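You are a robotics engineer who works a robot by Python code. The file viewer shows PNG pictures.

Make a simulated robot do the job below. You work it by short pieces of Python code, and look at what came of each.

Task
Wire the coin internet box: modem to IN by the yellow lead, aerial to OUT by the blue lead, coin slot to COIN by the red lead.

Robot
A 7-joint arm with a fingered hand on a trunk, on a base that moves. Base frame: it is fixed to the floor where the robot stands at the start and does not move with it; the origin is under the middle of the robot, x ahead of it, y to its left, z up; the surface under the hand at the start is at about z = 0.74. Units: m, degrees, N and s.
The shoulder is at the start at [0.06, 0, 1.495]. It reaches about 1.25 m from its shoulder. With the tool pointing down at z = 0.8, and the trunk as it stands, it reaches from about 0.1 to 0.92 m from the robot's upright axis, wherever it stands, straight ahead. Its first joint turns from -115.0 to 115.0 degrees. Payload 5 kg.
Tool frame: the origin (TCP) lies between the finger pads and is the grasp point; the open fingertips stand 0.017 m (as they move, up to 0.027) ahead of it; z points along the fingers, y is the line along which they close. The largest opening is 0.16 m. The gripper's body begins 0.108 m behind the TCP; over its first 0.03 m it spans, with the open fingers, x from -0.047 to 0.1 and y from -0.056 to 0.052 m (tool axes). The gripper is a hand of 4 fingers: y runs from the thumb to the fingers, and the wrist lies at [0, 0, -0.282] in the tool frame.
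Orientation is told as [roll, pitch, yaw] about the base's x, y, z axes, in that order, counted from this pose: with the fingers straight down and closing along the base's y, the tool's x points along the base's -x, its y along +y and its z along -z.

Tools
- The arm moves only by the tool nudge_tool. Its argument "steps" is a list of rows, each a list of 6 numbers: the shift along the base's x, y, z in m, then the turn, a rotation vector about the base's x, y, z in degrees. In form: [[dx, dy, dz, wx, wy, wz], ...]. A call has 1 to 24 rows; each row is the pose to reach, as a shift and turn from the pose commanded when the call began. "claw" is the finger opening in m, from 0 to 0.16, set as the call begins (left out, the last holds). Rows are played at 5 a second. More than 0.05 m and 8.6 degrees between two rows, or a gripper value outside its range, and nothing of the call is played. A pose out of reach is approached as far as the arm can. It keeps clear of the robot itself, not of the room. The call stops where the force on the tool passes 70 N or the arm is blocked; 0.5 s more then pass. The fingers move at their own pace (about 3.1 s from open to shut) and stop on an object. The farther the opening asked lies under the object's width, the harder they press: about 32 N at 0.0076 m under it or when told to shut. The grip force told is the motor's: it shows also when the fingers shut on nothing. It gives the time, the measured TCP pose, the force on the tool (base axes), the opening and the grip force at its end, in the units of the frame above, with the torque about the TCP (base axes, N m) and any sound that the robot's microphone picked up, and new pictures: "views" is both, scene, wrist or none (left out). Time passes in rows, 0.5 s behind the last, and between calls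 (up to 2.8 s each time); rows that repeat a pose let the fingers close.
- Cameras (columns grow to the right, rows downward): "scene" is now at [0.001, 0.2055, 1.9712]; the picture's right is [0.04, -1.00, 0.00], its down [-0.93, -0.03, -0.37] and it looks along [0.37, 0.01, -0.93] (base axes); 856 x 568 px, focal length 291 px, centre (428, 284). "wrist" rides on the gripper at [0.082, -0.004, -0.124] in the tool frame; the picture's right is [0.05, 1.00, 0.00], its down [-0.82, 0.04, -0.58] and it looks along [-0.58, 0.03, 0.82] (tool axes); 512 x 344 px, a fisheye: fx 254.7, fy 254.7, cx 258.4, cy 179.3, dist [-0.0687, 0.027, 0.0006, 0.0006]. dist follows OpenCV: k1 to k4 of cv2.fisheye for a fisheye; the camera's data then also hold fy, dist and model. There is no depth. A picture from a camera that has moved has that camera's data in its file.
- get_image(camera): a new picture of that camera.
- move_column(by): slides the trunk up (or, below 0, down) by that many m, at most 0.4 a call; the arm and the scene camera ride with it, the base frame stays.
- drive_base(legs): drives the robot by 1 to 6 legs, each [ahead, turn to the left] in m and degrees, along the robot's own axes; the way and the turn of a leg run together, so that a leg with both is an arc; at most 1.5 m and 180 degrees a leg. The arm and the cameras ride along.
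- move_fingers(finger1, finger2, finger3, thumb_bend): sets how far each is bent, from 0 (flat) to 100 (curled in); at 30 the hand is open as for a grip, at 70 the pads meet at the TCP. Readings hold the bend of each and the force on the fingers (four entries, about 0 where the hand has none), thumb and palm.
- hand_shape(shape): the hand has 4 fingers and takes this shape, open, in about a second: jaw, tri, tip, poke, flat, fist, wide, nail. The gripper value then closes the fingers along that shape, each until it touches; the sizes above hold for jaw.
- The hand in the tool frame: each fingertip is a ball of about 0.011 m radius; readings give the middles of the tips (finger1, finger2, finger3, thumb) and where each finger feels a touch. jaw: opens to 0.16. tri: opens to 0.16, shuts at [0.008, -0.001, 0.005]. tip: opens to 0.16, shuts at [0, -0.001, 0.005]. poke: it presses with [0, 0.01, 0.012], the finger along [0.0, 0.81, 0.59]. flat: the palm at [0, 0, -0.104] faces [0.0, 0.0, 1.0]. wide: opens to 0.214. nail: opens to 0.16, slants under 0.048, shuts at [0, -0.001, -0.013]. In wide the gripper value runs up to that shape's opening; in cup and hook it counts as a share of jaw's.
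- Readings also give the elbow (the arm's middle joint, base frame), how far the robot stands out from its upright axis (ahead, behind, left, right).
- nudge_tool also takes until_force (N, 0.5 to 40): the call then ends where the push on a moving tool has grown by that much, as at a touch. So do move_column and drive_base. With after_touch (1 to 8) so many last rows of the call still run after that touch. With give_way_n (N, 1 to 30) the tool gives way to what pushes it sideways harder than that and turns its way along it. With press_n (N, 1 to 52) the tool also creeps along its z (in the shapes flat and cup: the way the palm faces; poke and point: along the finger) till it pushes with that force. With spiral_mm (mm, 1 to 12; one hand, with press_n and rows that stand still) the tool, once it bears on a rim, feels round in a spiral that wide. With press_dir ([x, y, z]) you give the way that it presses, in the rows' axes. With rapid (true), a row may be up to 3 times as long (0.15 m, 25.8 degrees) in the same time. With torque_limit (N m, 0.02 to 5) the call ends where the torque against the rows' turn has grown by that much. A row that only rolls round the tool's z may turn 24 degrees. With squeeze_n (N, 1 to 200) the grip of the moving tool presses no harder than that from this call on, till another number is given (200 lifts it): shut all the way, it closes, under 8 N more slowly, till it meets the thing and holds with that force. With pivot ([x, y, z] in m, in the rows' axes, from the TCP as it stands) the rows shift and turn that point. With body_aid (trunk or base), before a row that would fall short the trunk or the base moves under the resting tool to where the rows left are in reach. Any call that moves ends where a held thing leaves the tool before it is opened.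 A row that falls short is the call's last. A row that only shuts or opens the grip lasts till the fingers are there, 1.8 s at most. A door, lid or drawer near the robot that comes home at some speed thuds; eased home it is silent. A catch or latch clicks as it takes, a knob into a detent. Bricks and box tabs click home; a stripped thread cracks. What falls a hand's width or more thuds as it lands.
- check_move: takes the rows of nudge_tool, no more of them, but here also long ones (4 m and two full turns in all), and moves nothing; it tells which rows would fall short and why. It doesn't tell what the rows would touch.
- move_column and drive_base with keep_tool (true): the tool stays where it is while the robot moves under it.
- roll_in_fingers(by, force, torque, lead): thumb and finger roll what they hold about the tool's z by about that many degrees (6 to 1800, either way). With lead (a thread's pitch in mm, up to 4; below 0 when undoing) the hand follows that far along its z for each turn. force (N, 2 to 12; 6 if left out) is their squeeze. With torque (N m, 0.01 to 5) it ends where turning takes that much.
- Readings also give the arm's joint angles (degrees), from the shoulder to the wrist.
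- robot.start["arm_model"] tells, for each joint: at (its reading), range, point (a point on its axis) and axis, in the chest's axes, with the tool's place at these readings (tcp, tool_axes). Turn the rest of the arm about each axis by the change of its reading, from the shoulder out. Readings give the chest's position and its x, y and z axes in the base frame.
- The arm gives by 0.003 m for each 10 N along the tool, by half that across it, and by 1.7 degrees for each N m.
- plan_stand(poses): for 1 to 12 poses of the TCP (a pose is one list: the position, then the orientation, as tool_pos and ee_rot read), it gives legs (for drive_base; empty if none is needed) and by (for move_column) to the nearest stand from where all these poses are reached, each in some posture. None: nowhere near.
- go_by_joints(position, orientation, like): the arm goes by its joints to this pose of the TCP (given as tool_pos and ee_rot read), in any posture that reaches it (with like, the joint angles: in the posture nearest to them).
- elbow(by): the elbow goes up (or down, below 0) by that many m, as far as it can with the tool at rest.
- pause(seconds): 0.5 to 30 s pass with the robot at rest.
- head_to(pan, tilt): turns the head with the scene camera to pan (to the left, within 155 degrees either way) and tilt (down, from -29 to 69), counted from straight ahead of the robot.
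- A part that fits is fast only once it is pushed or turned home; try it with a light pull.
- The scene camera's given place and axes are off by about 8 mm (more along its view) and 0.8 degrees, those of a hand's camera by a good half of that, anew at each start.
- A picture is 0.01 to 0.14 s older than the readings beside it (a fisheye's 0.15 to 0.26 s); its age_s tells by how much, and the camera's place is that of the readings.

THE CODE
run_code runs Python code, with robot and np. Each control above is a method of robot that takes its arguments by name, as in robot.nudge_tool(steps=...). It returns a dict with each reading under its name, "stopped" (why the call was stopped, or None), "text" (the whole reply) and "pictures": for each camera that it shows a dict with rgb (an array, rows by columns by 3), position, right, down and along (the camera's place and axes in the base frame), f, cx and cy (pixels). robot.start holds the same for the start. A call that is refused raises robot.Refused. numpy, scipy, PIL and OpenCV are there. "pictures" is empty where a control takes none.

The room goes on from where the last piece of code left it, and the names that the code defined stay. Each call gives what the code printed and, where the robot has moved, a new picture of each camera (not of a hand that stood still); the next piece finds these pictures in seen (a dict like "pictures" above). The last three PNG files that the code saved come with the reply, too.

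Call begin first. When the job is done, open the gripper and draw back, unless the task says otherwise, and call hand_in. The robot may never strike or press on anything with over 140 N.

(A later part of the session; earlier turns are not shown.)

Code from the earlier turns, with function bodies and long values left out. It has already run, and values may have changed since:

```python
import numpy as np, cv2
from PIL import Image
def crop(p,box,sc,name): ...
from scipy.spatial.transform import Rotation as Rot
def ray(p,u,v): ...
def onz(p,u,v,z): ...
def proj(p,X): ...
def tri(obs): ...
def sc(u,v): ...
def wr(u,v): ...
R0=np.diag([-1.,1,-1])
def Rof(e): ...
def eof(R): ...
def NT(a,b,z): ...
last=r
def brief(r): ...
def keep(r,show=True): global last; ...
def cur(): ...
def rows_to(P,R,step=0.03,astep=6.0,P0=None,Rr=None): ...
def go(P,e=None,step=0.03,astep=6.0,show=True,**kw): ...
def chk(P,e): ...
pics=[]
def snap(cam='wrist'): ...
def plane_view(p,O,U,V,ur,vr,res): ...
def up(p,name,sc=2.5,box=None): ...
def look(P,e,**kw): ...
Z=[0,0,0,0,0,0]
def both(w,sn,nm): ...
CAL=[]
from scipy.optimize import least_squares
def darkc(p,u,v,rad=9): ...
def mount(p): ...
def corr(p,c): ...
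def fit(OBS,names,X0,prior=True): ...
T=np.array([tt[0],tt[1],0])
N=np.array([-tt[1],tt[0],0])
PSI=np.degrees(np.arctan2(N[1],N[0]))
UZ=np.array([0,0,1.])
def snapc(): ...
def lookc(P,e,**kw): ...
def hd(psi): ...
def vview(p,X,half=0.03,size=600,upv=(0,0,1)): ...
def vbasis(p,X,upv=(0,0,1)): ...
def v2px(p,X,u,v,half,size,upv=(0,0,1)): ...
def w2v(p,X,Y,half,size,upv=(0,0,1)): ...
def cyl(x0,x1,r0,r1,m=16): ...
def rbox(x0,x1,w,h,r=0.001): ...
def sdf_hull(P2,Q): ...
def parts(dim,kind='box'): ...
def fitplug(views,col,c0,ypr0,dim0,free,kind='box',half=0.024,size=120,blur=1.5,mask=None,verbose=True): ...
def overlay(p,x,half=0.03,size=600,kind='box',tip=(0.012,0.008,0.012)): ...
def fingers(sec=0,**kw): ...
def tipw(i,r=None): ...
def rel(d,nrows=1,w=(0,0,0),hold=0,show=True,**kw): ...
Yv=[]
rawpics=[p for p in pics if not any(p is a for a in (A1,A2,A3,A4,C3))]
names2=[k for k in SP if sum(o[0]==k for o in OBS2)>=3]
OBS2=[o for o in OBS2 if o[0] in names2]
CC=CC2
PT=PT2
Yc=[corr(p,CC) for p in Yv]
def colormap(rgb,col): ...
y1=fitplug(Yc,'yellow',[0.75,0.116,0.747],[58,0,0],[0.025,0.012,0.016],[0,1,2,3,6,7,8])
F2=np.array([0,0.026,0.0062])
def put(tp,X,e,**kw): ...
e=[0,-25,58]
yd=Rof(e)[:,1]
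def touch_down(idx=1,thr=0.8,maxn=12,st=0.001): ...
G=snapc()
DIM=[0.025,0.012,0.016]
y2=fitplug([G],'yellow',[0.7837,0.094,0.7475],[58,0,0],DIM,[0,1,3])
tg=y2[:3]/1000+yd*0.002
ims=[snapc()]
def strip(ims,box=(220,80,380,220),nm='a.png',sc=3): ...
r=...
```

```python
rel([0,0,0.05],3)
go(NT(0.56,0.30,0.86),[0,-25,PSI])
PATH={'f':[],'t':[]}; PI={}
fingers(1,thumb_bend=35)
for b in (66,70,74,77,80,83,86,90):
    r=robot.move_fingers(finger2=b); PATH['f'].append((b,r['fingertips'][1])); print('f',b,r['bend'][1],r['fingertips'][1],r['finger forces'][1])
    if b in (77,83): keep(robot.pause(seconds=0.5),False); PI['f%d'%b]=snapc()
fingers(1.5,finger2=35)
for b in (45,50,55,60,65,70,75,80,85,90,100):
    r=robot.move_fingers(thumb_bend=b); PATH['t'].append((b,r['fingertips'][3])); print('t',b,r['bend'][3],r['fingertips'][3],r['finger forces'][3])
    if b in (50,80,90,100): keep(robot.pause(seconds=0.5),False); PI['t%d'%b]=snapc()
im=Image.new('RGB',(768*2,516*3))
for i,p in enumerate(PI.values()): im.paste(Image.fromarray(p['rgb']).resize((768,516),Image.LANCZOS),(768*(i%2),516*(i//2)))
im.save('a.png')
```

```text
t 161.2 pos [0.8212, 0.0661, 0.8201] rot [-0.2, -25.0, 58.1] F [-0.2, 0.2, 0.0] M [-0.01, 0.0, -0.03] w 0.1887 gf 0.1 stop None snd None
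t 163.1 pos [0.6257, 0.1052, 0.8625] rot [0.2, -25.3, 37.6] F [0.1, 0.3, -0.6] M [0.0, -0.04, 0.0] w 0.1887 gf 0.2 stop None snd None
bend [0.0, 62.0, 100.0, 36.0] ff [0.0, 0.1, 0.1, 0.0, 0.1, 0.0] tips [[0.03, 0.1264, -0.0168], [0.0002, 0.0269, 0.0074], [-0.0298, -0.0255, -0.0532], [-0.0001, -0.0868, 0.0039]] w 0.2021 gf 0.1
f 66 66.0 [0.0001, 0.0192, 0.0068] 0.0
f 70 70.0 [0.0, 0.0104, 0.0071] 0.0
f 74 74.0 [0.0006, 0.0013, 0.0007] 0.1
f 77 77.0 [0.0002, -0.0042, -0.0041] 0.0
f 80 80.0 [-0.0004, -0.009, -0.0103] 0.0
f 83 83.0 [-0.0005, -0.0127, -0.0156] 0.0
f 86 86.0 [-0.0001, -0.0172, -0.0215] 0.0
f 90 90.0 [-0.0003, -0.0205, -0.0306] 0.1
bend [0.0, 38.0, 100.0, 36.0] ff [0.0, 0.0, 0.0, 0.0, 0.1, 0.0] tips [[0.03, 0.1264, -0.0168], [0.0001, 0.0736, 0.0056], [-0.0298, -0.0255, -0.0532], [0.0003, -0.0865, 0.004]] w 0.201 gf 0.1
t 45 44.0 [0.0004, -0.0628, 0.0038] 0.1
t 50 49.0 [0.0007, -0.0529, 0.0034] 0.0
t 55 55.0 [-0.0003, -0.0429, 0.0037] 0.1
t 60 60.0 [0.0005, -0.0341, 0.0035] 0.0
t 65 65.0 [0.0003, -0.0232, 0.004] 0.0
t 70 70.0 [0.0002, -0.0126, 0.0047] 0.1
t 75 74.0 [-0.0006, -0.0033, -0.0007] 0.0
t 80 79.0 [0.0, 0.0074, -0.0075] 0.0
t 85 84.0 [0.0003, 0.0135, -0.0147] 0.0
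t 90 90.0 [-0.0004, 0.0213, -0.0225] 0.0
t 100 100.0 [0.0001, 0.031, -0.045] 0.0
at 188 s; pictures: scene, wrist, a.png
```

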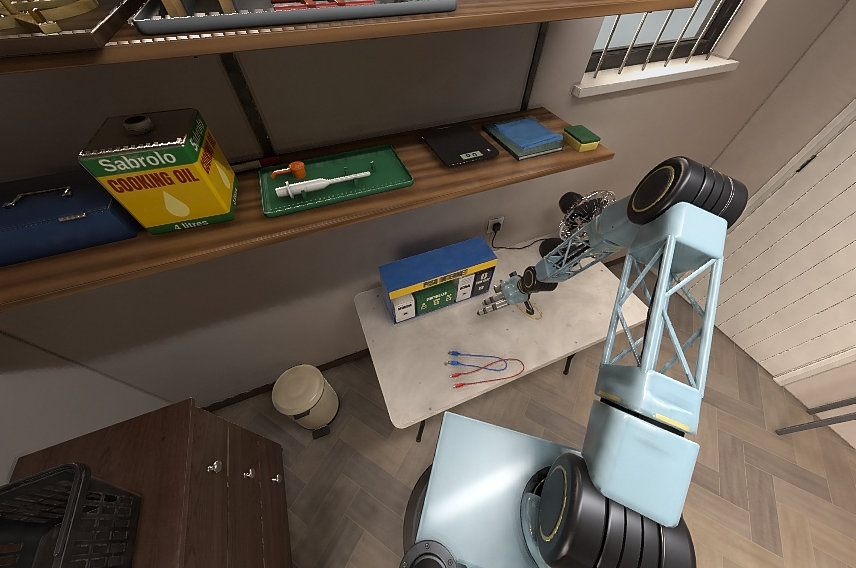

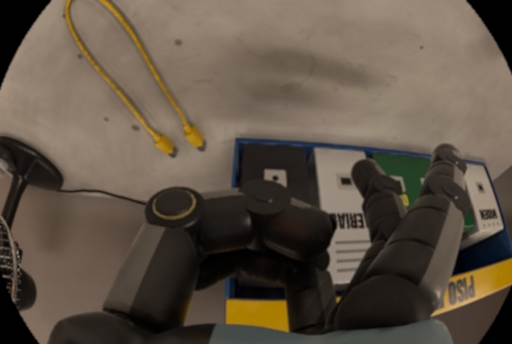

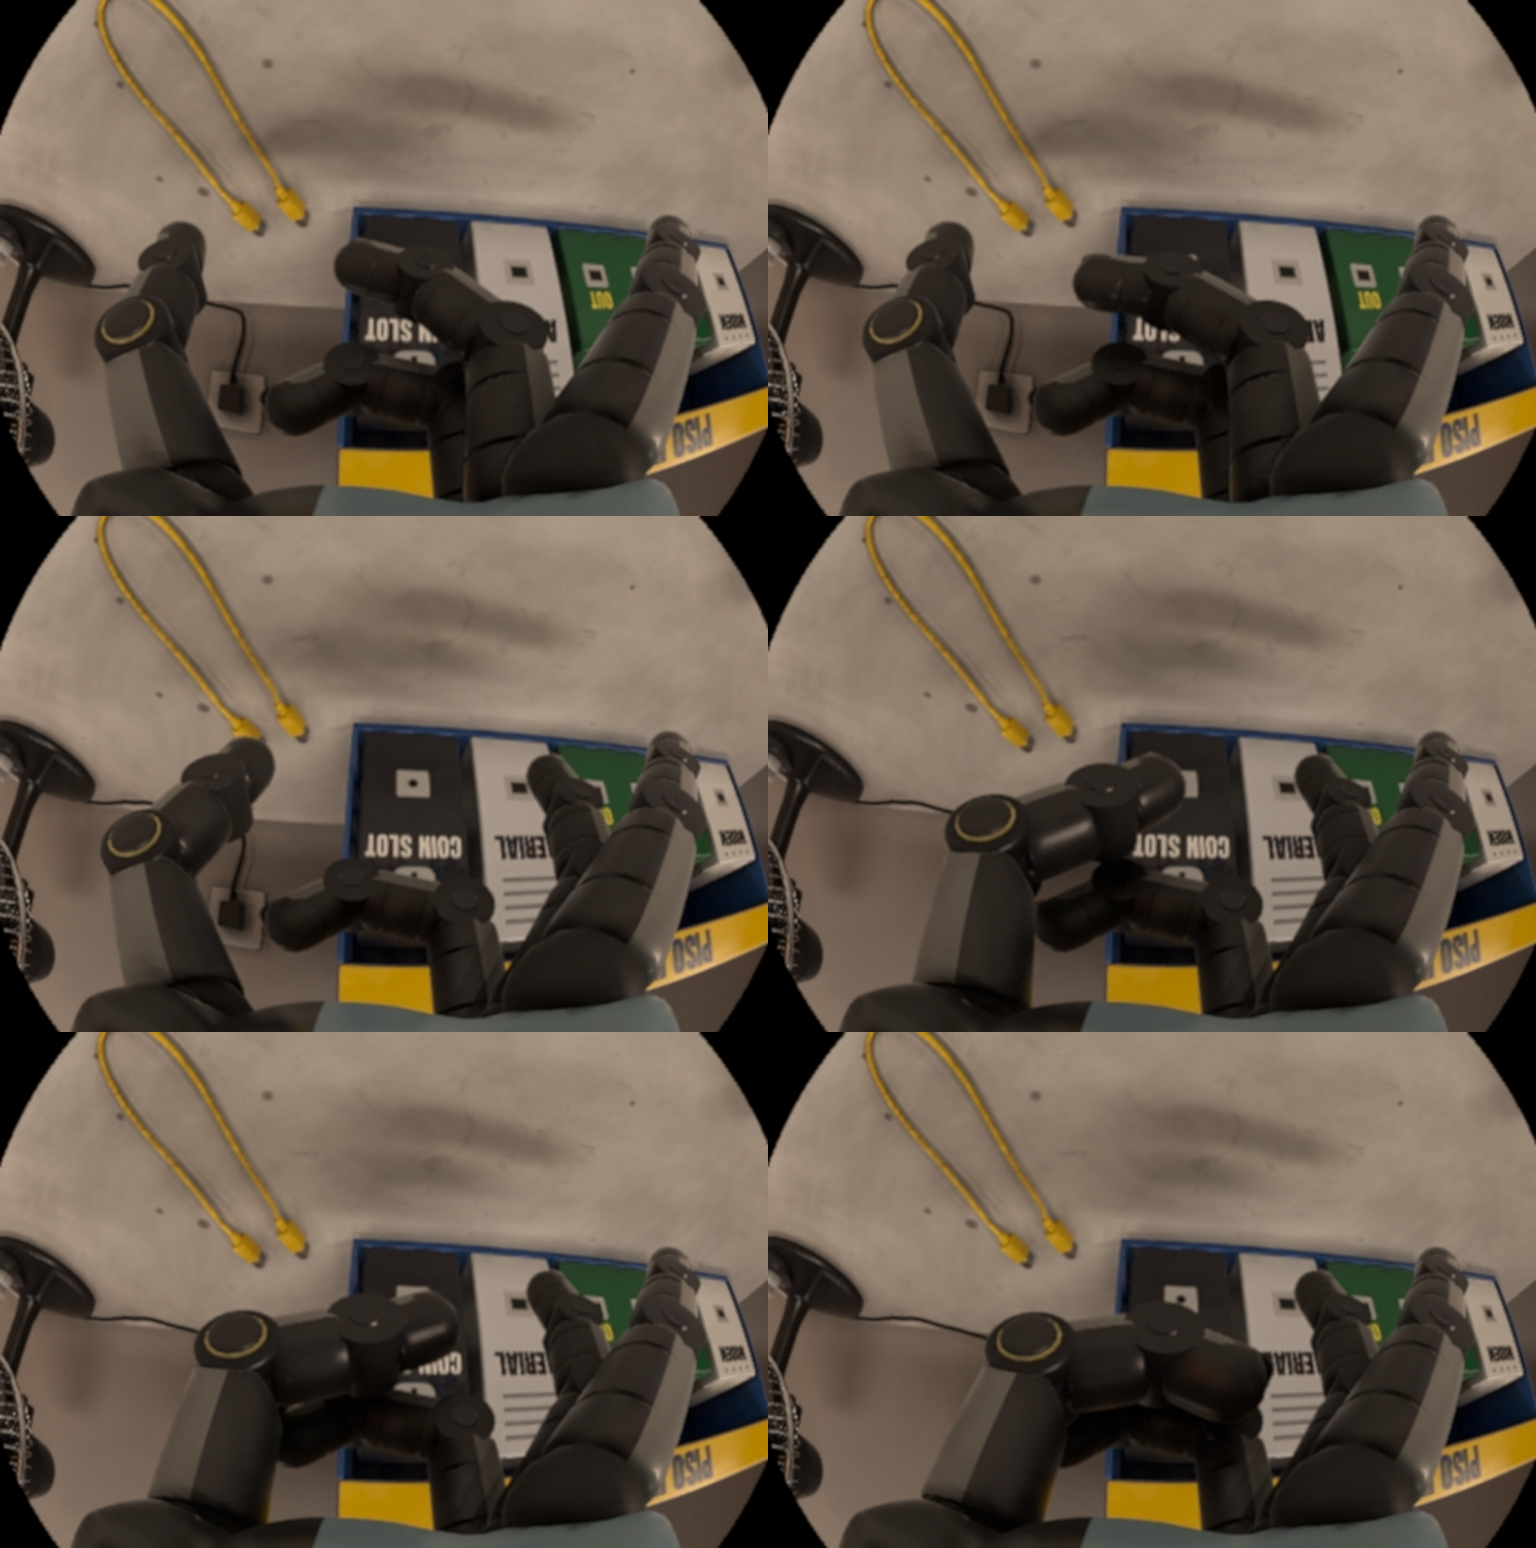

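```python
fingers(1,finger2=22)
F2s=np.array(last['fingertips'][1]); F2s[0]=0
e=[0,-15,58]; yd=Rof(e)[:,1]
tg=y1[:3]/1000+yd*0.003; tg[2]=0.81
put(F2s,tg-hd(58)*0.05,e)
tg[2]=0.785; put(F2s,tg,e,step=0.015); keep(robot.pause(seconds=0.5)); G=snapc()
y1=fitplug([G],'yellow',[0.7498,0.1147,0.7475],[58,0,0],DIM,[0,1,3])
print(tipw(1),last['finger forces'])
crop(G,(250,60,500,230),5,'a.png')
```

```text
bend [0.0, 22.0, 100.0, 100.0] ff [0.1, 0.1, 0.0, 0.1, 0.1, 0.0] tips [[0.03, 0.1264, -0.0168], [0.0005, 0.1008, 0.0013], [-0.0298, -0.0255, -0.0532], [-0.0004, 0.032, -0.0371]] w 0.0865 gf 0.2
t 192.4 pos [0.8043, 0.0184, 0.813] rot [0.3, -15.0, 57.9] F [-0.3, 0.2, 0.0] M [0.0, -0.02, -0.01] w 0.0866 gf 0.0 stop None snd None
t 193.6 pos [0.8343, 0.0615, 0.7861] rot [0.0, -14.6, 58.0] F [-0.3, -0.4, -0.2] M [0.0, -0.02, -0.01] w 0.0866 gf 0.0 stop None snd None
t 194.1 pos [0.833, 0.0621, 0.784] rot [-0.1, -14.7, 58.0] F [0.6, -0.3, 0.5] M [0.01, 0.01, -0.02] w 0.0866 gf 0.0 stop None snd None
fit c [751.4786 115.2901 747.5   ] ypr [57.8686  0.      0.    ] dim [25. 12. 16.] rms 0.11044645803465619
[0.7475 0.1154 0.7824] [0.1, 0.0, 0.0, 0.0, 0.0, 0.0]
at 194 s; pictures: scene, wrist, a.png
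```

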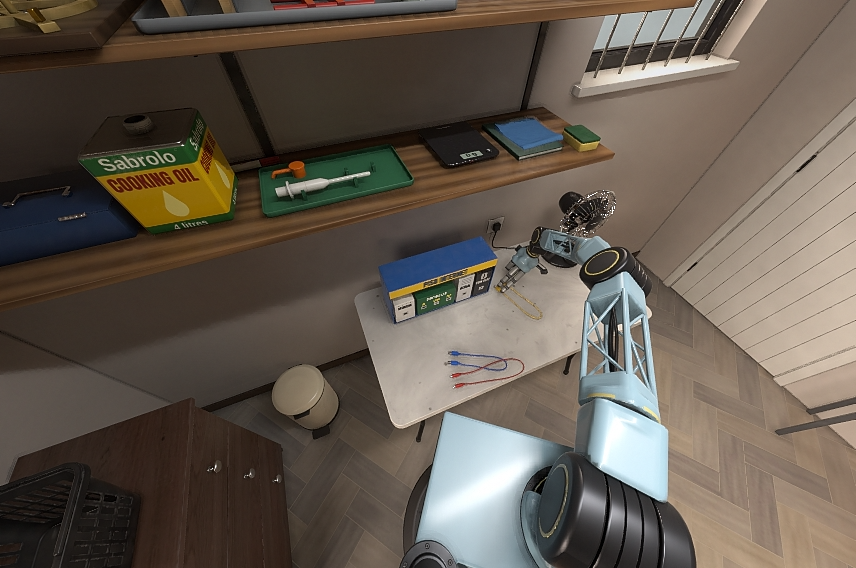

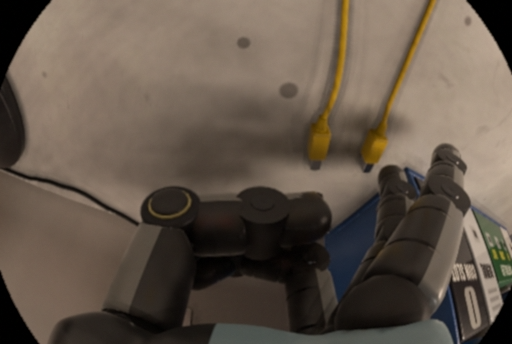

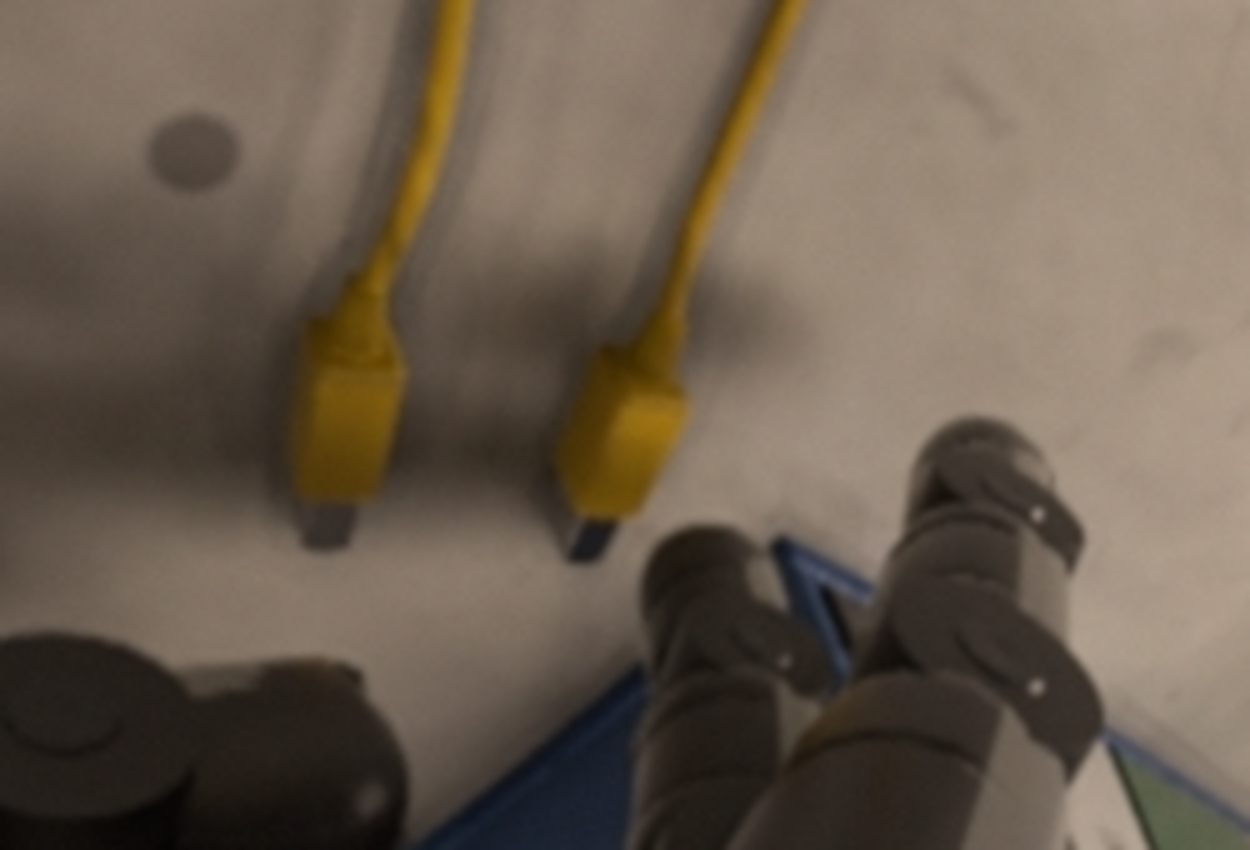

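```python
tg=np.array([0.7505,0.115,0.7685])+yd*0.003; put(F2s,tg,e,step=0.004)
r=robot.nudge_tool(steps=[Z]*6,press_n=2,press_dir=[0,0,-1]); keep(r); print(r['finger forces'],r.get('touch'),tipw(1))
ims=[snapc()]
for k in range(3):
    r=rel(yd*0.007,10,press_n=2,press_dir=[0,0,-1]); print(r['finger forces'],r.get('touch'),tipw(1)); ims.append(snapc())
strip(ims,(320,90,450,220))
```

```text
t 195.2 pos [0.8342, 0.0649, 0.7707] rot [-0.5, -15.0, 57.9] F [0.1, -0.4, 0.1] M [0.02, 0.02, 0.01] w 0.0866 gf 0.1 stop None snd None
t 196.9 pos [0.8339, 0.0647, 0.7657] rot [-0.3, -15.0, 58.0] F [0.0, 0.4, 2.3] M [0.08, 0.1, 0.02] w 0.0866 gf 0.4 stop None snd None
[0.0, 1.4, 0.1, 0.0, 0.0, 0.1] [None, [0.0019, 0.1011, 0.0114], None, None] [0.748  0.12   0.7637]
t 199.6 pos [0.828, 0.0675, 0.7652] rot [0.0, -15.0, 57.9] F [0.3, -0.1, 2.0] M [0.07, 0.11, 0.04] w 0.0871 gf 0.9 stop None snd None
[0.0, 1.3, 0.0, 0.1, 0.1, 0.1] [None, [0.0019, 0.0984, 0.0096], None, None] [0.7417 0.1216 0.7626]
t 202.1 pos [0.8223, 0.0714, 0.7579] rot [-0.1, -15.0, 57.9] F [-0.4, 0.0, -0.4] M [-0.03, 0.03, -0.02] w 0.0865 gf 0.0 stop None snd None
[0.0, 0.1, 0.0, 0.0, 0.0, 0.0] None [0.7361 0.1255 0.7551]
t 204.4 pos [0.8145, 0.0749, 0.7503] rot [0.0, -15.1, 57.9] F [0.0, 0.0, 0.4] M [0.07, 0.06, -0.01] w 0.0865 gf 0.6 stop None snd None
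[0.1, 0.8, 0.0, 0.0, 0.0, 0.0] [None, [0.0027, 0.1009, 0.0107], None, None] [0.7293 0.1289 0.7486]
at 204 s; pictures: scene, wrist, a.png
```

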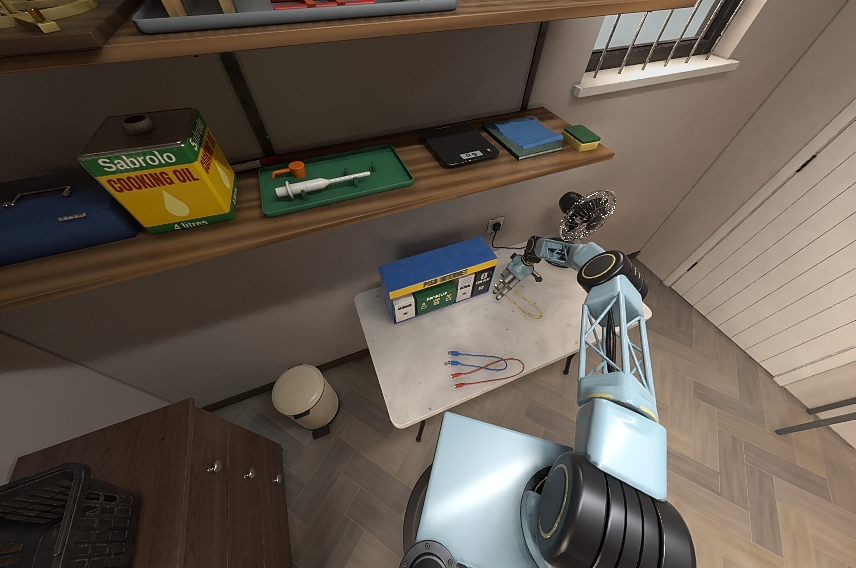

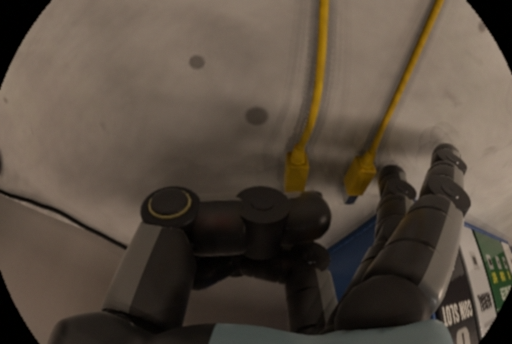

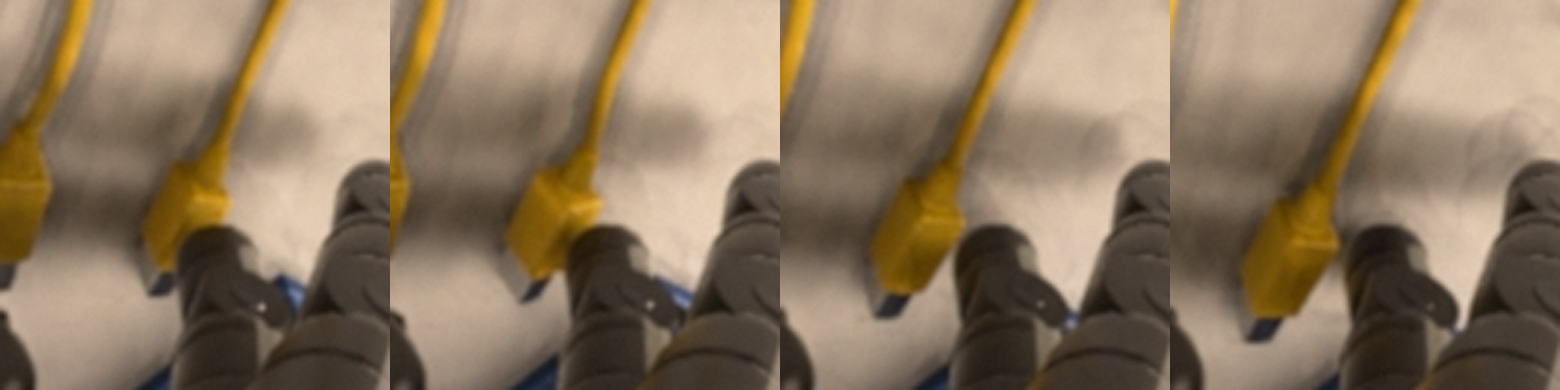

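```python
rel([0,0,0.032],4); rel(-yd*0.015,2); keep(robot.pause(seconds=0.5),False); G=snapc()
y1=fitplug([G],'yellow',[0.7498,0.1147,0.7475],[58,0,0],DIM,[0,1,3])
c=y1[:3]/1000-np.array([0.001,0.0003,0]); yd=hd(y1[3]+90)
tg=c+yd*0.002; tg[2]=0.778; put(F2s,tg,e,step=0.01); tg[2]=0.768; put(F2s,tg,e,step=0.004); keep(robot.pause(seconds=0.5),False)
print('off',(tipw(1)-c)@yd)
r=robot.nudge_tool(steps=[Z]*6,press_n=6,press_dir=[0,0,-1]); keep(r); print(r['finger forces'],r.get('touch'),tipw(1),(tipw(1)-c)@yd)
ims=[snapc()]
r=rel(yd*0.016,20,press_n=6,press_dir=[0,0,-1]); print(r['finger forces'],r.get('touch'),tipw(1),(tipw(1)-c)@yd); ims.append(snapc())
strip(ims,(320,90,450,220),sc=5)
```

```text
t 205.5 pos [0.8157, 0.0758, 0.7821] rot [-0.3, -15.0, 58.0] F [0.2, 0.4, 0.1] M [-0.05, -0.03, 0.01] w 0.0865 gf 0.0 stop None snd None
t 206.3 pos [0.829, 0.0664, 0.782] rot [-0.1, -15.1, 58.0] F [0.0, -0.6, 0.2] M [-0.01, 0.05, -0.01] w 0.0865 gf 0.1 stop None snd None
fit c [753.4486 113.7276 747.5   ] ypr [55.1236  0.      0.    ] dim [25. 12. 16.] rms 0.11331257202939599
t 207.4 pos [0.8351, 0.0608, 0.7792] rot [-0.2, -15.0, 58.0] F [0.1, -0.9, 0.2] M [0.02, 0.0, 0.01] w 0.0865 gf 0.1 stop None snd None
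t 208.4 pos [0.8364, 0.0629, 0.7705] rot [0.2, -15.4, 58.1] F [0.7, -0.7, 0.1] M [-0.04, -0.01, 0.0] w 0.0865 gf 0.0 stop None snd None
off 0.002339202923690157
t 210.5 pos [0.835, 0.0625, 0.7628] rot [1.0, -15.4, 57.6] F [0.9, 0.2, 4.3] M [0.24, 0.4, 0.02] w 0.0865 gf 2.1 stop None snd None
[0.1, 4.4, 0.0, 0.1, 0.0, 0.1] [None, [0.0019, 0.0998, 0.0103], None, None] [0.7496 0.1163 0.7632] 0.003954478200995741
t 215.0 pos [0.8227, 0.0708, 0.7556] rot [0.2, -15.4, 57.9] F [-0.4, -0.5, 0.0] M [-0.02, 0.01, 0.0] w 0.0865 gf 0.1 stop None snd None
[0.1, 0.1, 0.1, 0.0, 0.0, 0.1] None [0.7393 0.1238 0.7525] 0.016713992034798
at 215 s; pictures: scene, wrist, a.png
```

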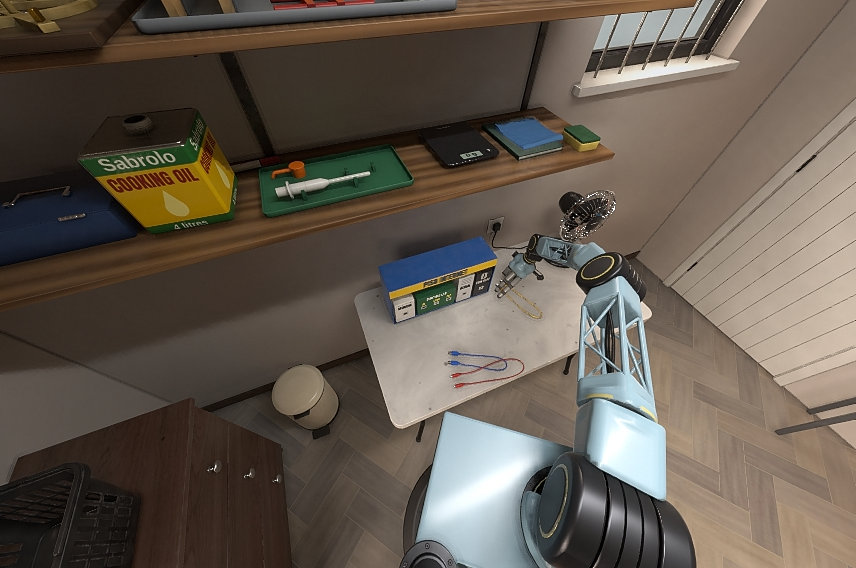

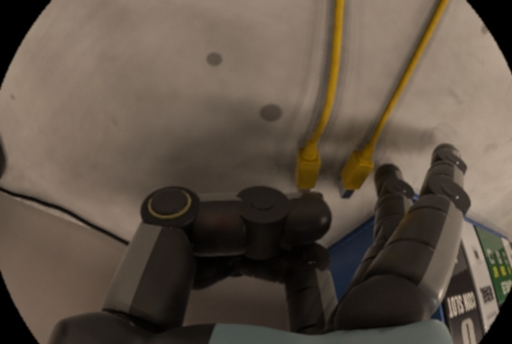

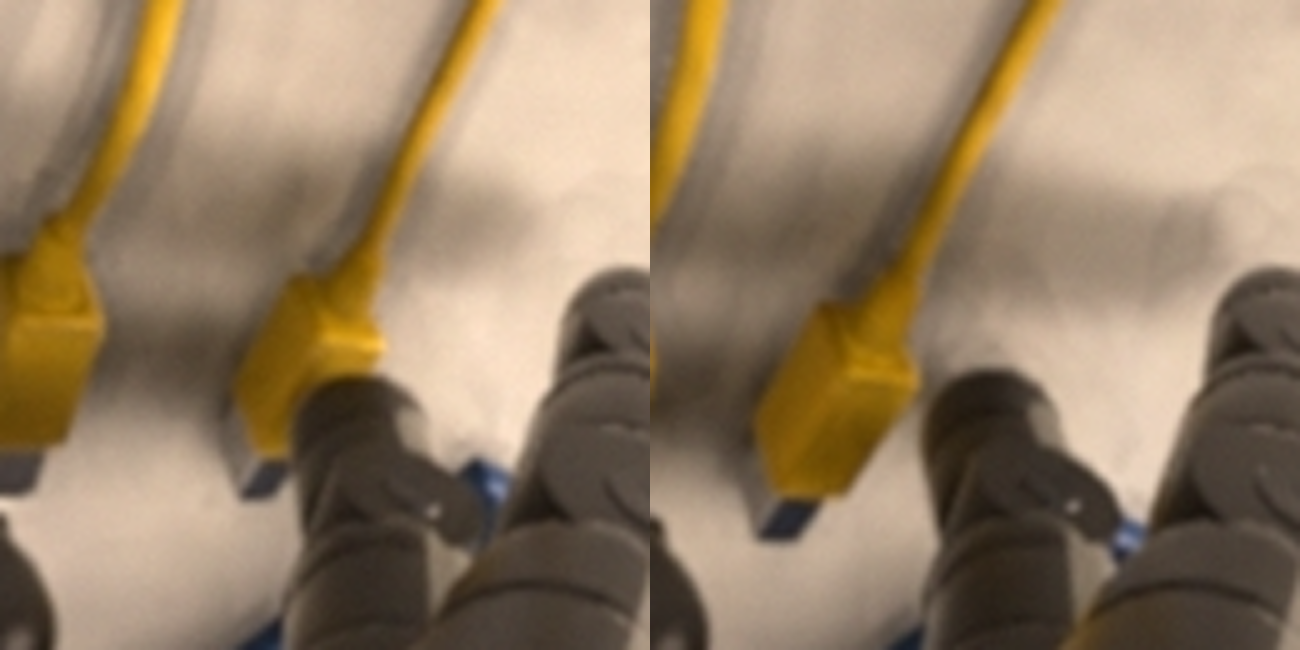

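```python
rel([0,0,0.05],4)
go(NT(0.56,0.33,0.86),[0,-25,PSI])
# mean camera mount in the tool frame (corrected)
ms=[mount(corr(p,CC)) for p in rawpics]
CP=np.mean([m[0] for m in ms],0); CR=Rot.from_matrix([m[1] for m in ms]).mean().as_matrix(); print(CP,np.std([m[0] for m in ms],0))
TC=dict(rawpics[0]); TC['position']=CP; TC['right'],TC['down'],TC['along']=CR.T
def onx(u,v,x):
    o,d=ray(TC,u,v); return o+d*(x-o[0])/d[0]
print('thumb ring b50',onx(135/1.5,(838-516)/1.5,0.014),'outer',onx(101/1.5,(845-516)/1.5,0.014))
print('thumb ring b62',onx(111,208,0.014),'outer',onx(89,215,0.014))
print('thumb ring b80',onx((984-768)/1.5,(818-516)/1.5,0.014))
print('f2 PIP b62',onx(372,219,0.012),onx(392,226,0.012),'DIP',onx(327,173,0.012))
print('f2 PIP b77',onx(515/1.5,322/1.5,0.012),'DIP',onx(425/1.5,262/1.5,0.012))
print('f1 PIP b63',onx(778/2,330/2,0.042),onx(828/2,350/2,0.042),'DIP',onx(667/2,246/2,0.042))
print('f3 PIP b100',onx(310,254,-0.018),'DIP',onx(234,241,-0.018))
am=robot.start['arm_model']
AP=np.array(am['point']);AA=np.array(am['axis']);Q0=np.array(am['at']);QR=np.array(am['range'])
def fk(q,chest=None,allp=False):
    chest=np.array(last['chest position']) if chest is None else chest
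    R=np.eye(3);p=np.zeros(3);J=[]
    for i in range(7):
        J.append(R@AP[i]+p+chest)
        Ri=Rot.from_rotvec(AA[i]/np.linalg.norm(AA[i])*np.radians(q[i]-Q0[i])).as_matrix()
        p=p+R@(AP[i]-Ri@AP[i]);R=R@Ri
    P=R@np.array(am['tcp'])+p+chest; Rt=R@np.array(am['tool_axes']).T
    return (P,Rt,J) if allp else (P,Rt)
print(fk(last['joint angles'])[0],last['tool_pos'],eof(fk(last['joint angles'])[1]),last['joint angles'])
def ik(P,R,q0,chest=None):
    def f(q):
        p,r=fk(q,chest); return np.concatenate([(p-P)*1000,Rot.from_matrix(r@R.T).as_rotvec()*300,(q-q0)*0.01])
    s=least_squares(f,np.clip(q0,QR[:,0]+1,QR[:,1]-1),bounds=(QR[:,0],QR[:,1])); return s.x,np.linalg.norm(s.fun[:6])
def Rg(psi,a,rollplug,asym):
    # plug frame: x ahead, y left, z up; hand leaned back by a about the pinch line, asym about the hand's x
    return (Rot.from_euler('z',psi,degrees=True)*Rot.from_euler('x',rollplug,degrees=True)*Rot.from_euler('y',-a,degrees=True)*Rot.from_euler('x',asym,degrees=True)).as_matrix()@R0
for sgn in (-1,1):
  for k in ('modem','aerial'):
    q=np.array(last['joint angles'])
    for ro in (0,22,45,68,90):
        R=Rg(PSI,33,sgn*ro,-sgn*12); q,err=ik(PT[k]-N*0.03,R,q); J=fk(q,allp=True)[2]
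        if ro in(0,45,90): print(sgn,k,ro,q.round(0),round(err,1),'z',R[:,2].round(2),'y',R[:,1].round(2),'elbow N,z',round(J[3]@N,2),round(J[3][2],2),'wrist',J[5].round(2))
```

```text
t 216.3 pos [0.8229, 0.0714, 0.8047] rot [0.1, -15.3, 58.0] F [0.4, 0.6, 0.7] M [0.0, -0.01, 0.02] w 0.0872 gf 0.0 stop None snd None
t 218.2 pos [0.6453, 0.0786, 0.8614] rot [0.1, -24.9, 37.5] F [0.2, -0.3, 0.5] M [0.01, -0.01, 0.02] w 0.0873 gf 0.0 stop None snd None
[ 0.0772  0.0626 -0.2706] [0.0258 0.1424 0.3389]
thumb ring b50 [ 0.014   0.0035 -0.2147] outer [ 0.014  -0.0059 -0.2198]
thumb ring b62 [ 0.014   0.0111 -0.209 ] outer [ 0.014   0.0031 -0.215 ]
thumb ring b80 [ 0.014   0.0235 -0.2023]
f2 PIP b62 [ 0.012   0.1174 -0.1977] [ 0.012   0.1268 -0.2016] DIP [ 0.012   0.1027 -0.1648]
f2 PIP b77 [ 0.012   0.1038 -0.196 ] DIP [ 0.012   0.0796 -0.1707]
f1 PIP b63 [ 0.042   0.1099 -0.2034] [ 0.042   0.1191 -0.2077] DIP [ 0.042   0.0965 -0.1724]
f3 PIP b100 [-0.018   0.0971 -0.1932] DIP [-0.018   0.0593 -0.1884]
[0.6453 0.0806 0.8619] [0.6453, 0.0786, 0.8614] [  0.0381 -25.0068  37.6413] [14.0, 63.4, 18.5, 102.1, -28.0, -2.5, -107.6]
-1 modem 0 [ -18.   71.   20.  108.   -5.  -26. -106.] 0.0 z [ 0.29  0.49 -0.82] y [-0.69  0.71  0.17] elbow N,z 0.4 1.46 wrist [0.37 0.32 1.03]
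-1 modem 45 [ -62.   73.  -10.  103.   61.  -33. -146.] 0.0 z [ 0.69 -0.02 -0.73] y [-0.59  0.58 -0.57] elbow N,z 0.38 1.45 wrist [0.26 0.47 1.  ]
-1 modem 90 [ -79.   90.  -18.   91.   90.  -59. -172.] 53.4 z [ 0.92 -0.32 -0.21] y [-0.2   0.07 -0.98] elbow N,z 0.32 1.3 wrist [0.18 0.5  0.86]
-1 aerial 0 [  14.   76.   30.   97.  -32.   -7. -109.] 0.0 z [ 0.29  0.49 -0.82] y [-0.69  0.71  0.17] elbow N,z 0.26 1.43 wrist [0.53 0.11 1.03]
-1 aerial 45 [ -38.   73.  -14.  104.   24.  -34. -130.] 0.0 z [ 0.69 -0.02 -0.73] y [-0.59  0.58 -0.57] elbow N,z 0.43 1.45 wrist [0.42 0.25 1.  ]
-1 aerial 90 [ -56.   92.  -21.   91.   73.  -58. -171.] 0.0 z [ 0.92 -0.32 -0.21] y [-0.2   0.07 -0.98] elbow N,z 0.41 1.29 wrist [0.36 0.34 0.86]
1 modem 0 [ -42.   69.    6.  107.   38.  -34. -120.] 0.0 z [ 0.55  0.16 -0.82] y [-0.51  0.84 -0.17] elbow N,z 0.42 1.48 wrist [0.3  0.42 1.03]
1 modem 45 [   8.   86.   42.  105.   -3.  -16. -114.] 0.0 z [ 0.16  0.67 -0.73] y [-0.41  0.71  0.57] elbow N,z 0.31 1.35 wrist [0.41 0.27 1.  ]
1 modem 90 [  30.  119.   62.   86.   -3.   27. -126.] 0.0 z [-0.08  0.97 -0.21] y [-0.02  0.21  0.98] elbow N,z 0.13 1.08 wrist [0.47 0.19 0.86]
1 aerial 0 [ -18.   69.    2.  104.    6.  -28. -112.] 0.0 z [ 0.55  0.16 -0.82] y [-0.51  0.84 -0.17] elbow N,z 0.39 1.48 wrist [0.46 0.2  1.03]
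1 aerial 45 [  28.   88.   45.   90.  -10.   11. -123.] 0.0 z [ 0.16  0.67 -0.73] y [-0.41  0.71  0.57] elbow N,z 0.17 1.33 wrist [0.57 0.06 1.  ]
1 aerial 90 [  33.  112.   59.   61.    3.   57. -126.] 0.0 z [-0.08  0.97 -0.21] y [-0.02  0.21  0.98] elbow N,z 0.12 1.14 wrist [ 0.64 -0.03  0.86]
at 218 s; pictures: scene, wrist
```

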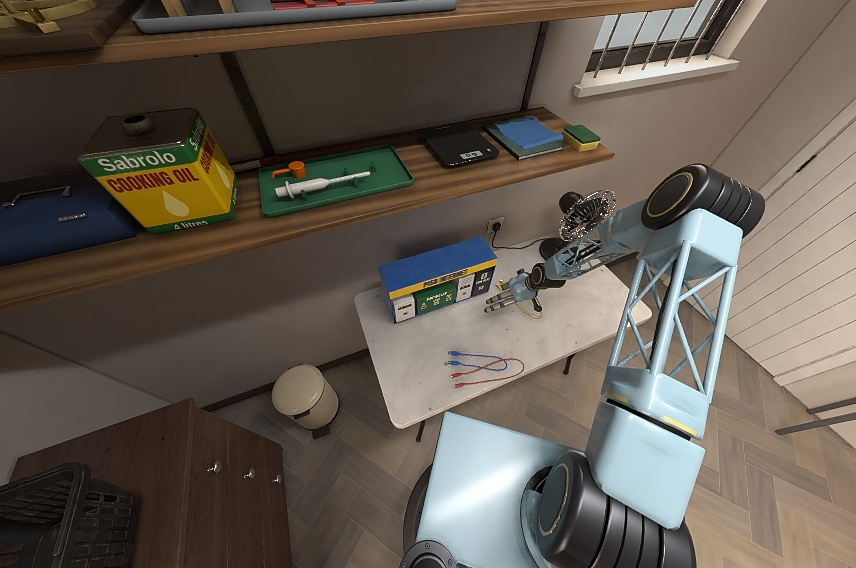

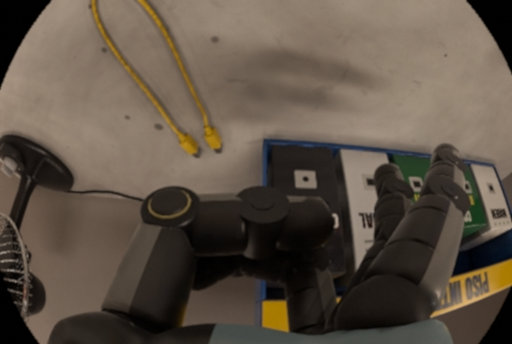

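```python
rawpics=[p for p in rawpics if p.get('model')=='fisheye']
OBS2=[o for o in OBS2 if o[1].get('model')=='fisheye' and o[0]!='sE']; names2=[k for k in names2 if k!='sE']
CC,PT=fit(OBS2,names2,PT)
allw=[p for p in pics if p.get('model')=='fisheye']
ms=[mount(corr(p,CC)) for p in rawpics]
CP=np.median([m[0] for m in ms],0); CR=Rot.from_matrix([m[1] for m in ms]).mean().as_matrix(); print(CP,np.std([m[0] for m in ms],0))
TC=dict(rawpics[0]); TC['position']=CP; TC['right'],TC['down'],TC['along']=CR.T
print('thumb ring b50',onx(135/1.5,(838-516)/1.5,0.014),'outer',onx(101/1.5,(845-516)/1.5,0.014))
print('thumb ring b62',onx(111,208,0.014),'outer',onx(89,215,0.014))
print('thumb ring b80',onx((984-768)/1.5,(818-516)/1.5,0.014))
print('f2 PIP b62',onx(372,219,0.012),onx(392,226,0.012),'DIP',onx(327,173,0.012))
print('f2 PIP b77',onx(515/1.5,322/1.5,0.012),'DIP',onx(425/1.5,262/1.5,0.012))
print('f1 PIP b63',onx(778/2,330/2,0.042),onx(828/2,350/2,0.042),'DIP',onx(667/2,246/2,0.042))
print('f3 PIP b100',onx(310,254,-0.018),'DIP',onx(234,241,-0.018))
print('f2 ball b62',onx(289.5,170,0.0),'f1 ball',onx(584/2,253/2,0.03),'thumb b62',onx(404/2,334/2,0))
```

```text
cal [ 6.2572 -2.4567 -5.3389] [-0.177   0.2984 -0.0119] sd [0.5358 0.8035 0.6354] [0.0907 0.0576 0.0514] rms px 0.1518436283092463
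view noise [0.3834 0.2421 0.3981] [0.0521 0.0603 0.0503]
sA [0.7931 0.0468 0.7392] n,t 0.6566 0.4474 [0.5787 0.4695 0.9499]
sB [0.8015 0.0034 0.7394] n,t 0.6367 0.4869 [0.6075 0.466  0.9672]
sC [0.6485 0.0374 0.739 ] n,t 0.5363 0.3665 [0.5162 0.4307 0.9013]
sD [0.55   0.0527 0.7388] n,t 0.4677 0.2942 [0.529  0.4439 0.9119]
s2 [0.4877 0.2003 0.7391] n,t 0.5085 0.1393 [0.4968 0.4355 0.8995]
sF [0.2336 0.3492 0.7381] n,t 0.3982 -0.1338 [0.7276 1.171  1.2689]
modem [0.4752 0.4791 0.7991] n,t 0.6688 -0.0891 [0.5792 0.8254 0.9502]
IN [0.5251 0.4139 0.7993] n,t 0.6686 -0.007 [0.5622 0.5518 0.9177]
COIN [0.5606 0.368  0.7992] n,t 0.6687 0.051 [0.5576 0.485  0.9076]
OUT [0.596  0.3221 0.7992] n,t 0.6686 0.109 [0.5414 0.4562 0.9032]
aerial [0.6417 0.2626 0.7992] n,t 0.6685 0.184 [0.5301 0.4383 0.9012]
slot [0.6927 0.196  0.7992] n,t 0.6682 0.268 [0.5071 0.4464 0.9099]
[ 0.0882  0.0023 -0.1273] [0.0009 0.001  0.0008]
thumb ring b50 [ 0.014  -0.0728 -0.0573] outer [ 0.014  -0.0854 -0.0626]
thumb ring b62 [ 0.014  -0.0628 -0.0511] outer [ 0.014  -0.0733 -0.0576]
thumb ring b80 [ 0.014  -0.0469 -0.0444]
f2 PIP b62 [ 0.012   0.0609 -0.0486] [ 0.012   0.0707 -0.0537] DIP [ 0.012   0.0459 -0.0108]
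f2 PIP b77 [ 0.012   0.0464 -0.0454] DIP [ 0.012   0.0203 -0.0146]
f1 PIP b63 [ 0.042   0.0588 -0.0481] [ 0.042   0.069  -0.0544] DIP [ 0.042   0.0442 -0.009 ]
f3 PIP b100 [-0.018   0.0362 -0.0449] DIP [-0.018  -0.0049 -0.0366]
f2 ball b62 [0.     0.0276 0.0088] f1 ball [0.03   0.0258 0.0098] thumb b62 [ 0.     -0.0287  0.008 ]
at 218 s; pictures: none, as the robot has not moved
```

```python
Yc=[corr(p,CC) for p in Yv]
X,er=tri([(Yc[0],521/1.5,207/1.5),(Yc[1],(1204-768)/1.5,238/1.5),(Yc[2],478/1.5,(753-516)/1.5),(Yc[3],(1263-768)/1.5,(798-516)/1.5),(Yc[4],489/1.5,(1287-1032)/1.5)]);print(X,X@N,X@T,er)
q9=corr(CAL[9],CC); q0=corr(CAL[0],CC)
v=plane_view(q9,NT(0.6685,0,0),T,UZ,(0.12,0.36),(0.72,0.90),0.0002); Image.fromarray(np.clip(v*1.8,0,255).astype(np.uint8)).save('a.png')
fingers(3,thumb_bend=45,finger2=60)
go(NT(0.63,0.40,0.815),[0,-25,55]); keep(robot.pause(seconds=0.5),False); G=snapc()
y1=fitplug([G],'yellow',[0.756,0.112,0.7475],[53,0,0],DIM,[0,1,3])
y2=fitplug([G],'yellow',[0.789,0.0895,0.7475],[63,0,0],DIM,[0,1,3])
Image.fromarray(np.hstack([overlay(G,y1),overlay(G,y2)])).save('b.png')
```

```text
[0.7203 0.1569 0.7482] 0.6661569217290745 0.3157346936328816 [0.0008, 0.0003, 0.0012, 0.0003, 0.0003]
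bend [0.0, 60.0, 100.0, 46.0] ff [0.0, 0.0, 0.0, 0.0, 0.0, 0.1] tips [[0.03, 0.1264, -0.0168], [-0.0001, 0.0309, 0.0061], [-0.0298, -0.0255, -0.0532], [0.0002, -0.0631, 0.004]] w 0.1782 gf 0.0
t 223.7 pos [0.7431, 0.0693, 0.814] rot [0.1, -25.1, 55.2] F [0.7, 0.0, 0.5] M [-0.01, 0.04, 0.01] w 0.1782 gf 0.1 stop None snd None
fit c [761.1972 109.3724 747.5   ] ypr [51.296  0.     0.   ] dim [25. 12. 16.] rms 0.13133637598005807
fit c [791.2729  91.2648 747.5   ] ypr [63.0837  0.      0.    ] dim [25. 12. 16.] rms 0.14828597487060002
at 224 s; pictures: scene, wrist, a.png, b.png
```

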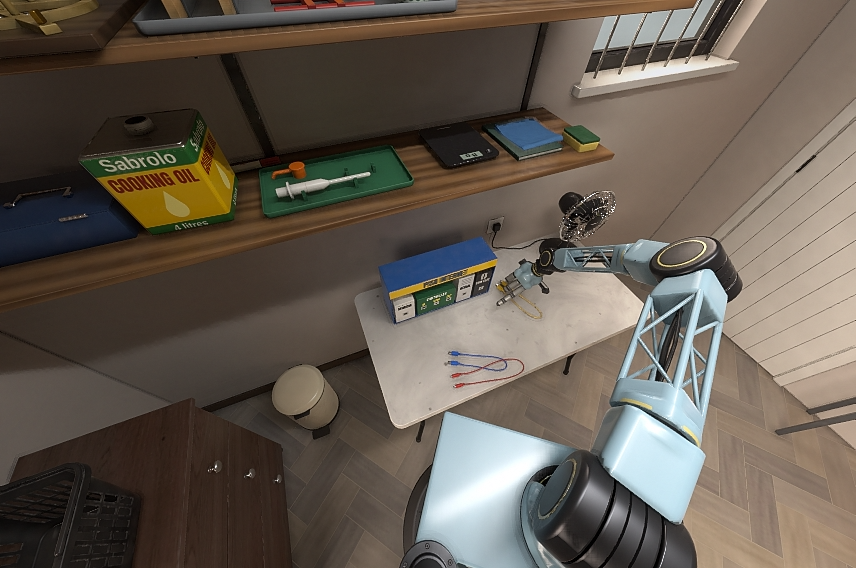

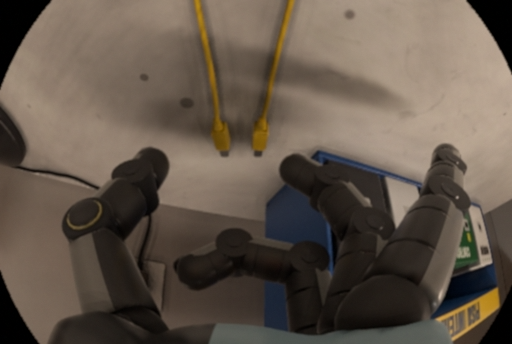

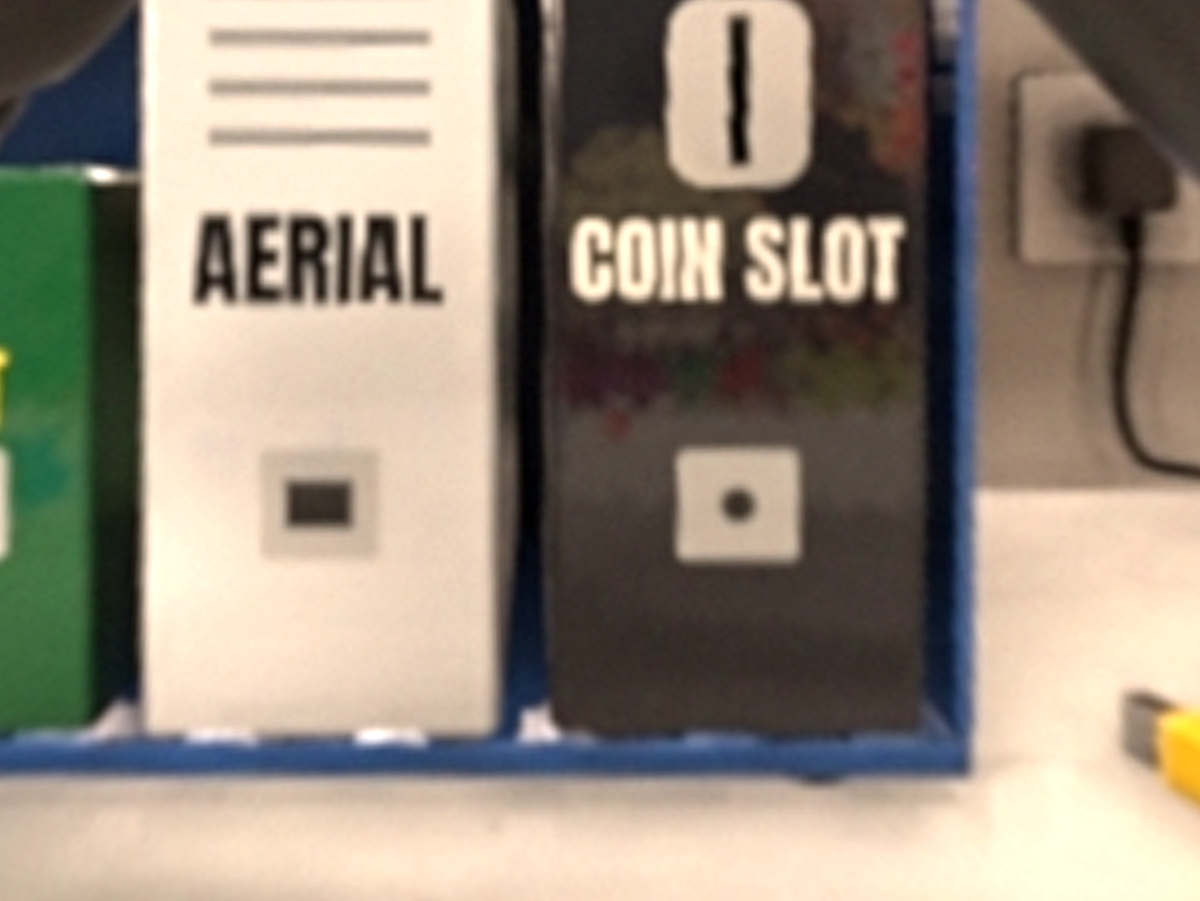

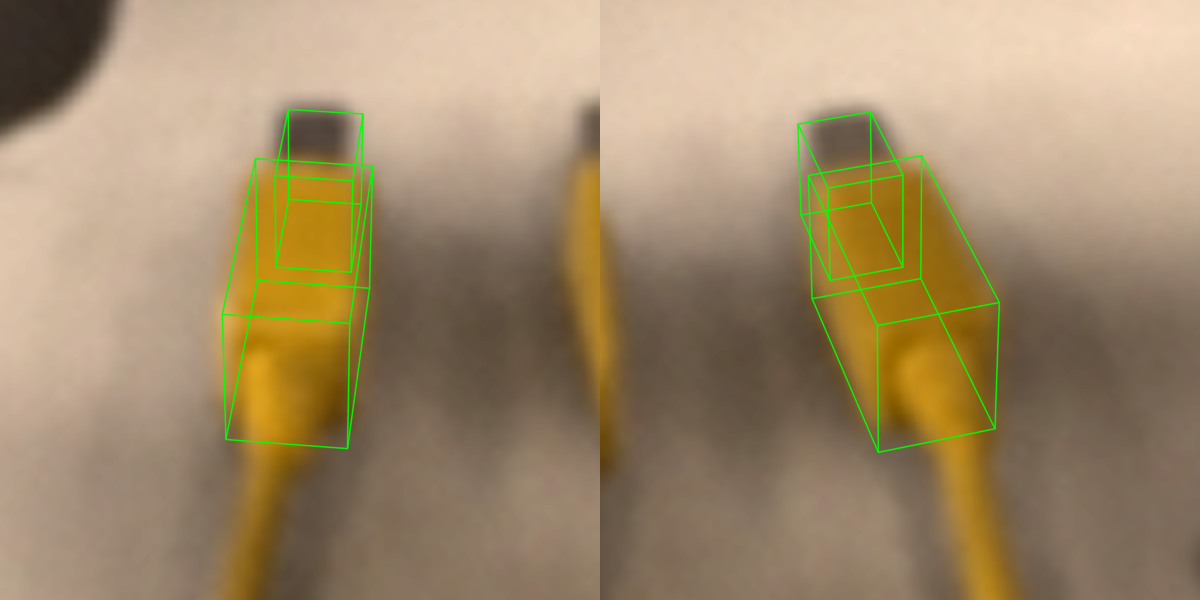

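```python
DIM=[0.025,0.012,0.015]
y1=fitplug([G],'yellow',[0.761,0.109,0.7468],[53,0,0],DIM,[0,1,3])
go(NT(0.62,0.46,0.83),[0,-15,54])
fingers(2,finger2=22,thumb_bend=100)
e=[0,-15,54]; c=y1[:3]/1000
put(F2s,[c[0],c[1],0.785],e,step=0.015); keep(robot.pause(seconds=0.5),False); G=snapc()
y1=fitplug([G],'yellow',c,[53,0,0],DIM,[0,1,3]); c=y1[:3]/1000-np.array([0.001,0.0003,0])
put(F2s,[c[0],c[1],0.767],e,step=0.005)
r=robot.nudge_tool(steps=[Z]*6,press_n=3,press_dir=[0,0,-1]); keep(r); print(r['finger forces'],r.get('touch'),tipw(1))
ims=[snapc()]
r=rel(-hd(y1[3])*0.05,24,press_n=3,press_dir=[0,0,-1]); print(r['finger forces'],r.get('touch'),tipw(1)); ims.append(snapc())
rel([0,0,0.03],4)
strip(ims,(280,60,450,220),sc=4)
```

```text
fit c [761.9055 110.4686 746.8   ] ypr [51.1907  0.      0.    ] dim [25. 12. 15.] rms 0.13977473541363647
t 225.2 pos [0.7702, 0.014, 0.8304] rot [0.1, -15.2, 54.0] F [-0.7, 0.6, -0.6] M [0.05, -0.02, 0.04] w 0.1782 gf 0.0 stop None snd None
bend [0.0, 22.0, 100.0, 99.0] ff [0.0, 0.1, 0.0, 0.0, 0.1, 0.0] tips [[0.03, 0.1264, -0.0168], [0.0002, 0.1004, 0.0015], [-0.0298, -0.0255, -0.0532], [-0.0001, 0.0319, -0.04]] w 0.0871 gf 0.0
t 230.4 pos [0.8438, 0.0509, 0.7864] rot [0.1, -14.7, 54.1] F [-0.5, 0.0, -0.4] M [-0.02, -0.02, -0.02] w 0.0866 gf 0.0 stop None snd None
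fit c [759.5684 108.8626 746.8   ] ypr [52.5835  0.      0.    ] dim [25. 12. 15.] rms 0.12168119109200792
t 232.3 pos [0.8413, 0.0499, 0.7692] rot [0.4, -15.2, 53.5] F [0.9, -0.1, -0.6] M [-0.03, 0.01, 0.04] w 0.0866 gf 0.1 stop None snd None
t 233.8 pos [0.8403, 0.0494, 0.7653] rot [0.7, -15.1, 53.6] F [0.2, -0.1, 2.4] M [0.2, 0.27, 0.02] w 0.0866 gf 1.4 stop None snd None
[0.1, 3.0, 0.1, 0.0, 0.1, 0.0] [None, [0.0021, 0.101, 0.01], None, None] [0.7592 0.1092 0.7653]
t 238.9 pos [0.8099, 0.0094, 0.7554] rot [0.3, -15.1, 53.7] F [1.0, 0.0, -0.1] M [0.0, -0.03, 0.03] w 0.0866 gf 0.1 stop None snd None
[0.0, 0.0, 0.0, 0.1, 0.0, 0.1] None [0.7294 0.0689 0.7542]
t 240.2 pos [0.8111, 0.0102, 0.7854] rot [0.2, -15.1, 53.7] F [0.8, -0.9, 0.6] M [-0.03, 0.02, 0.01] w 0.0864 gf 0.0 stop None snd None
at 240 s; pictures: scene, wrist, a.png
```

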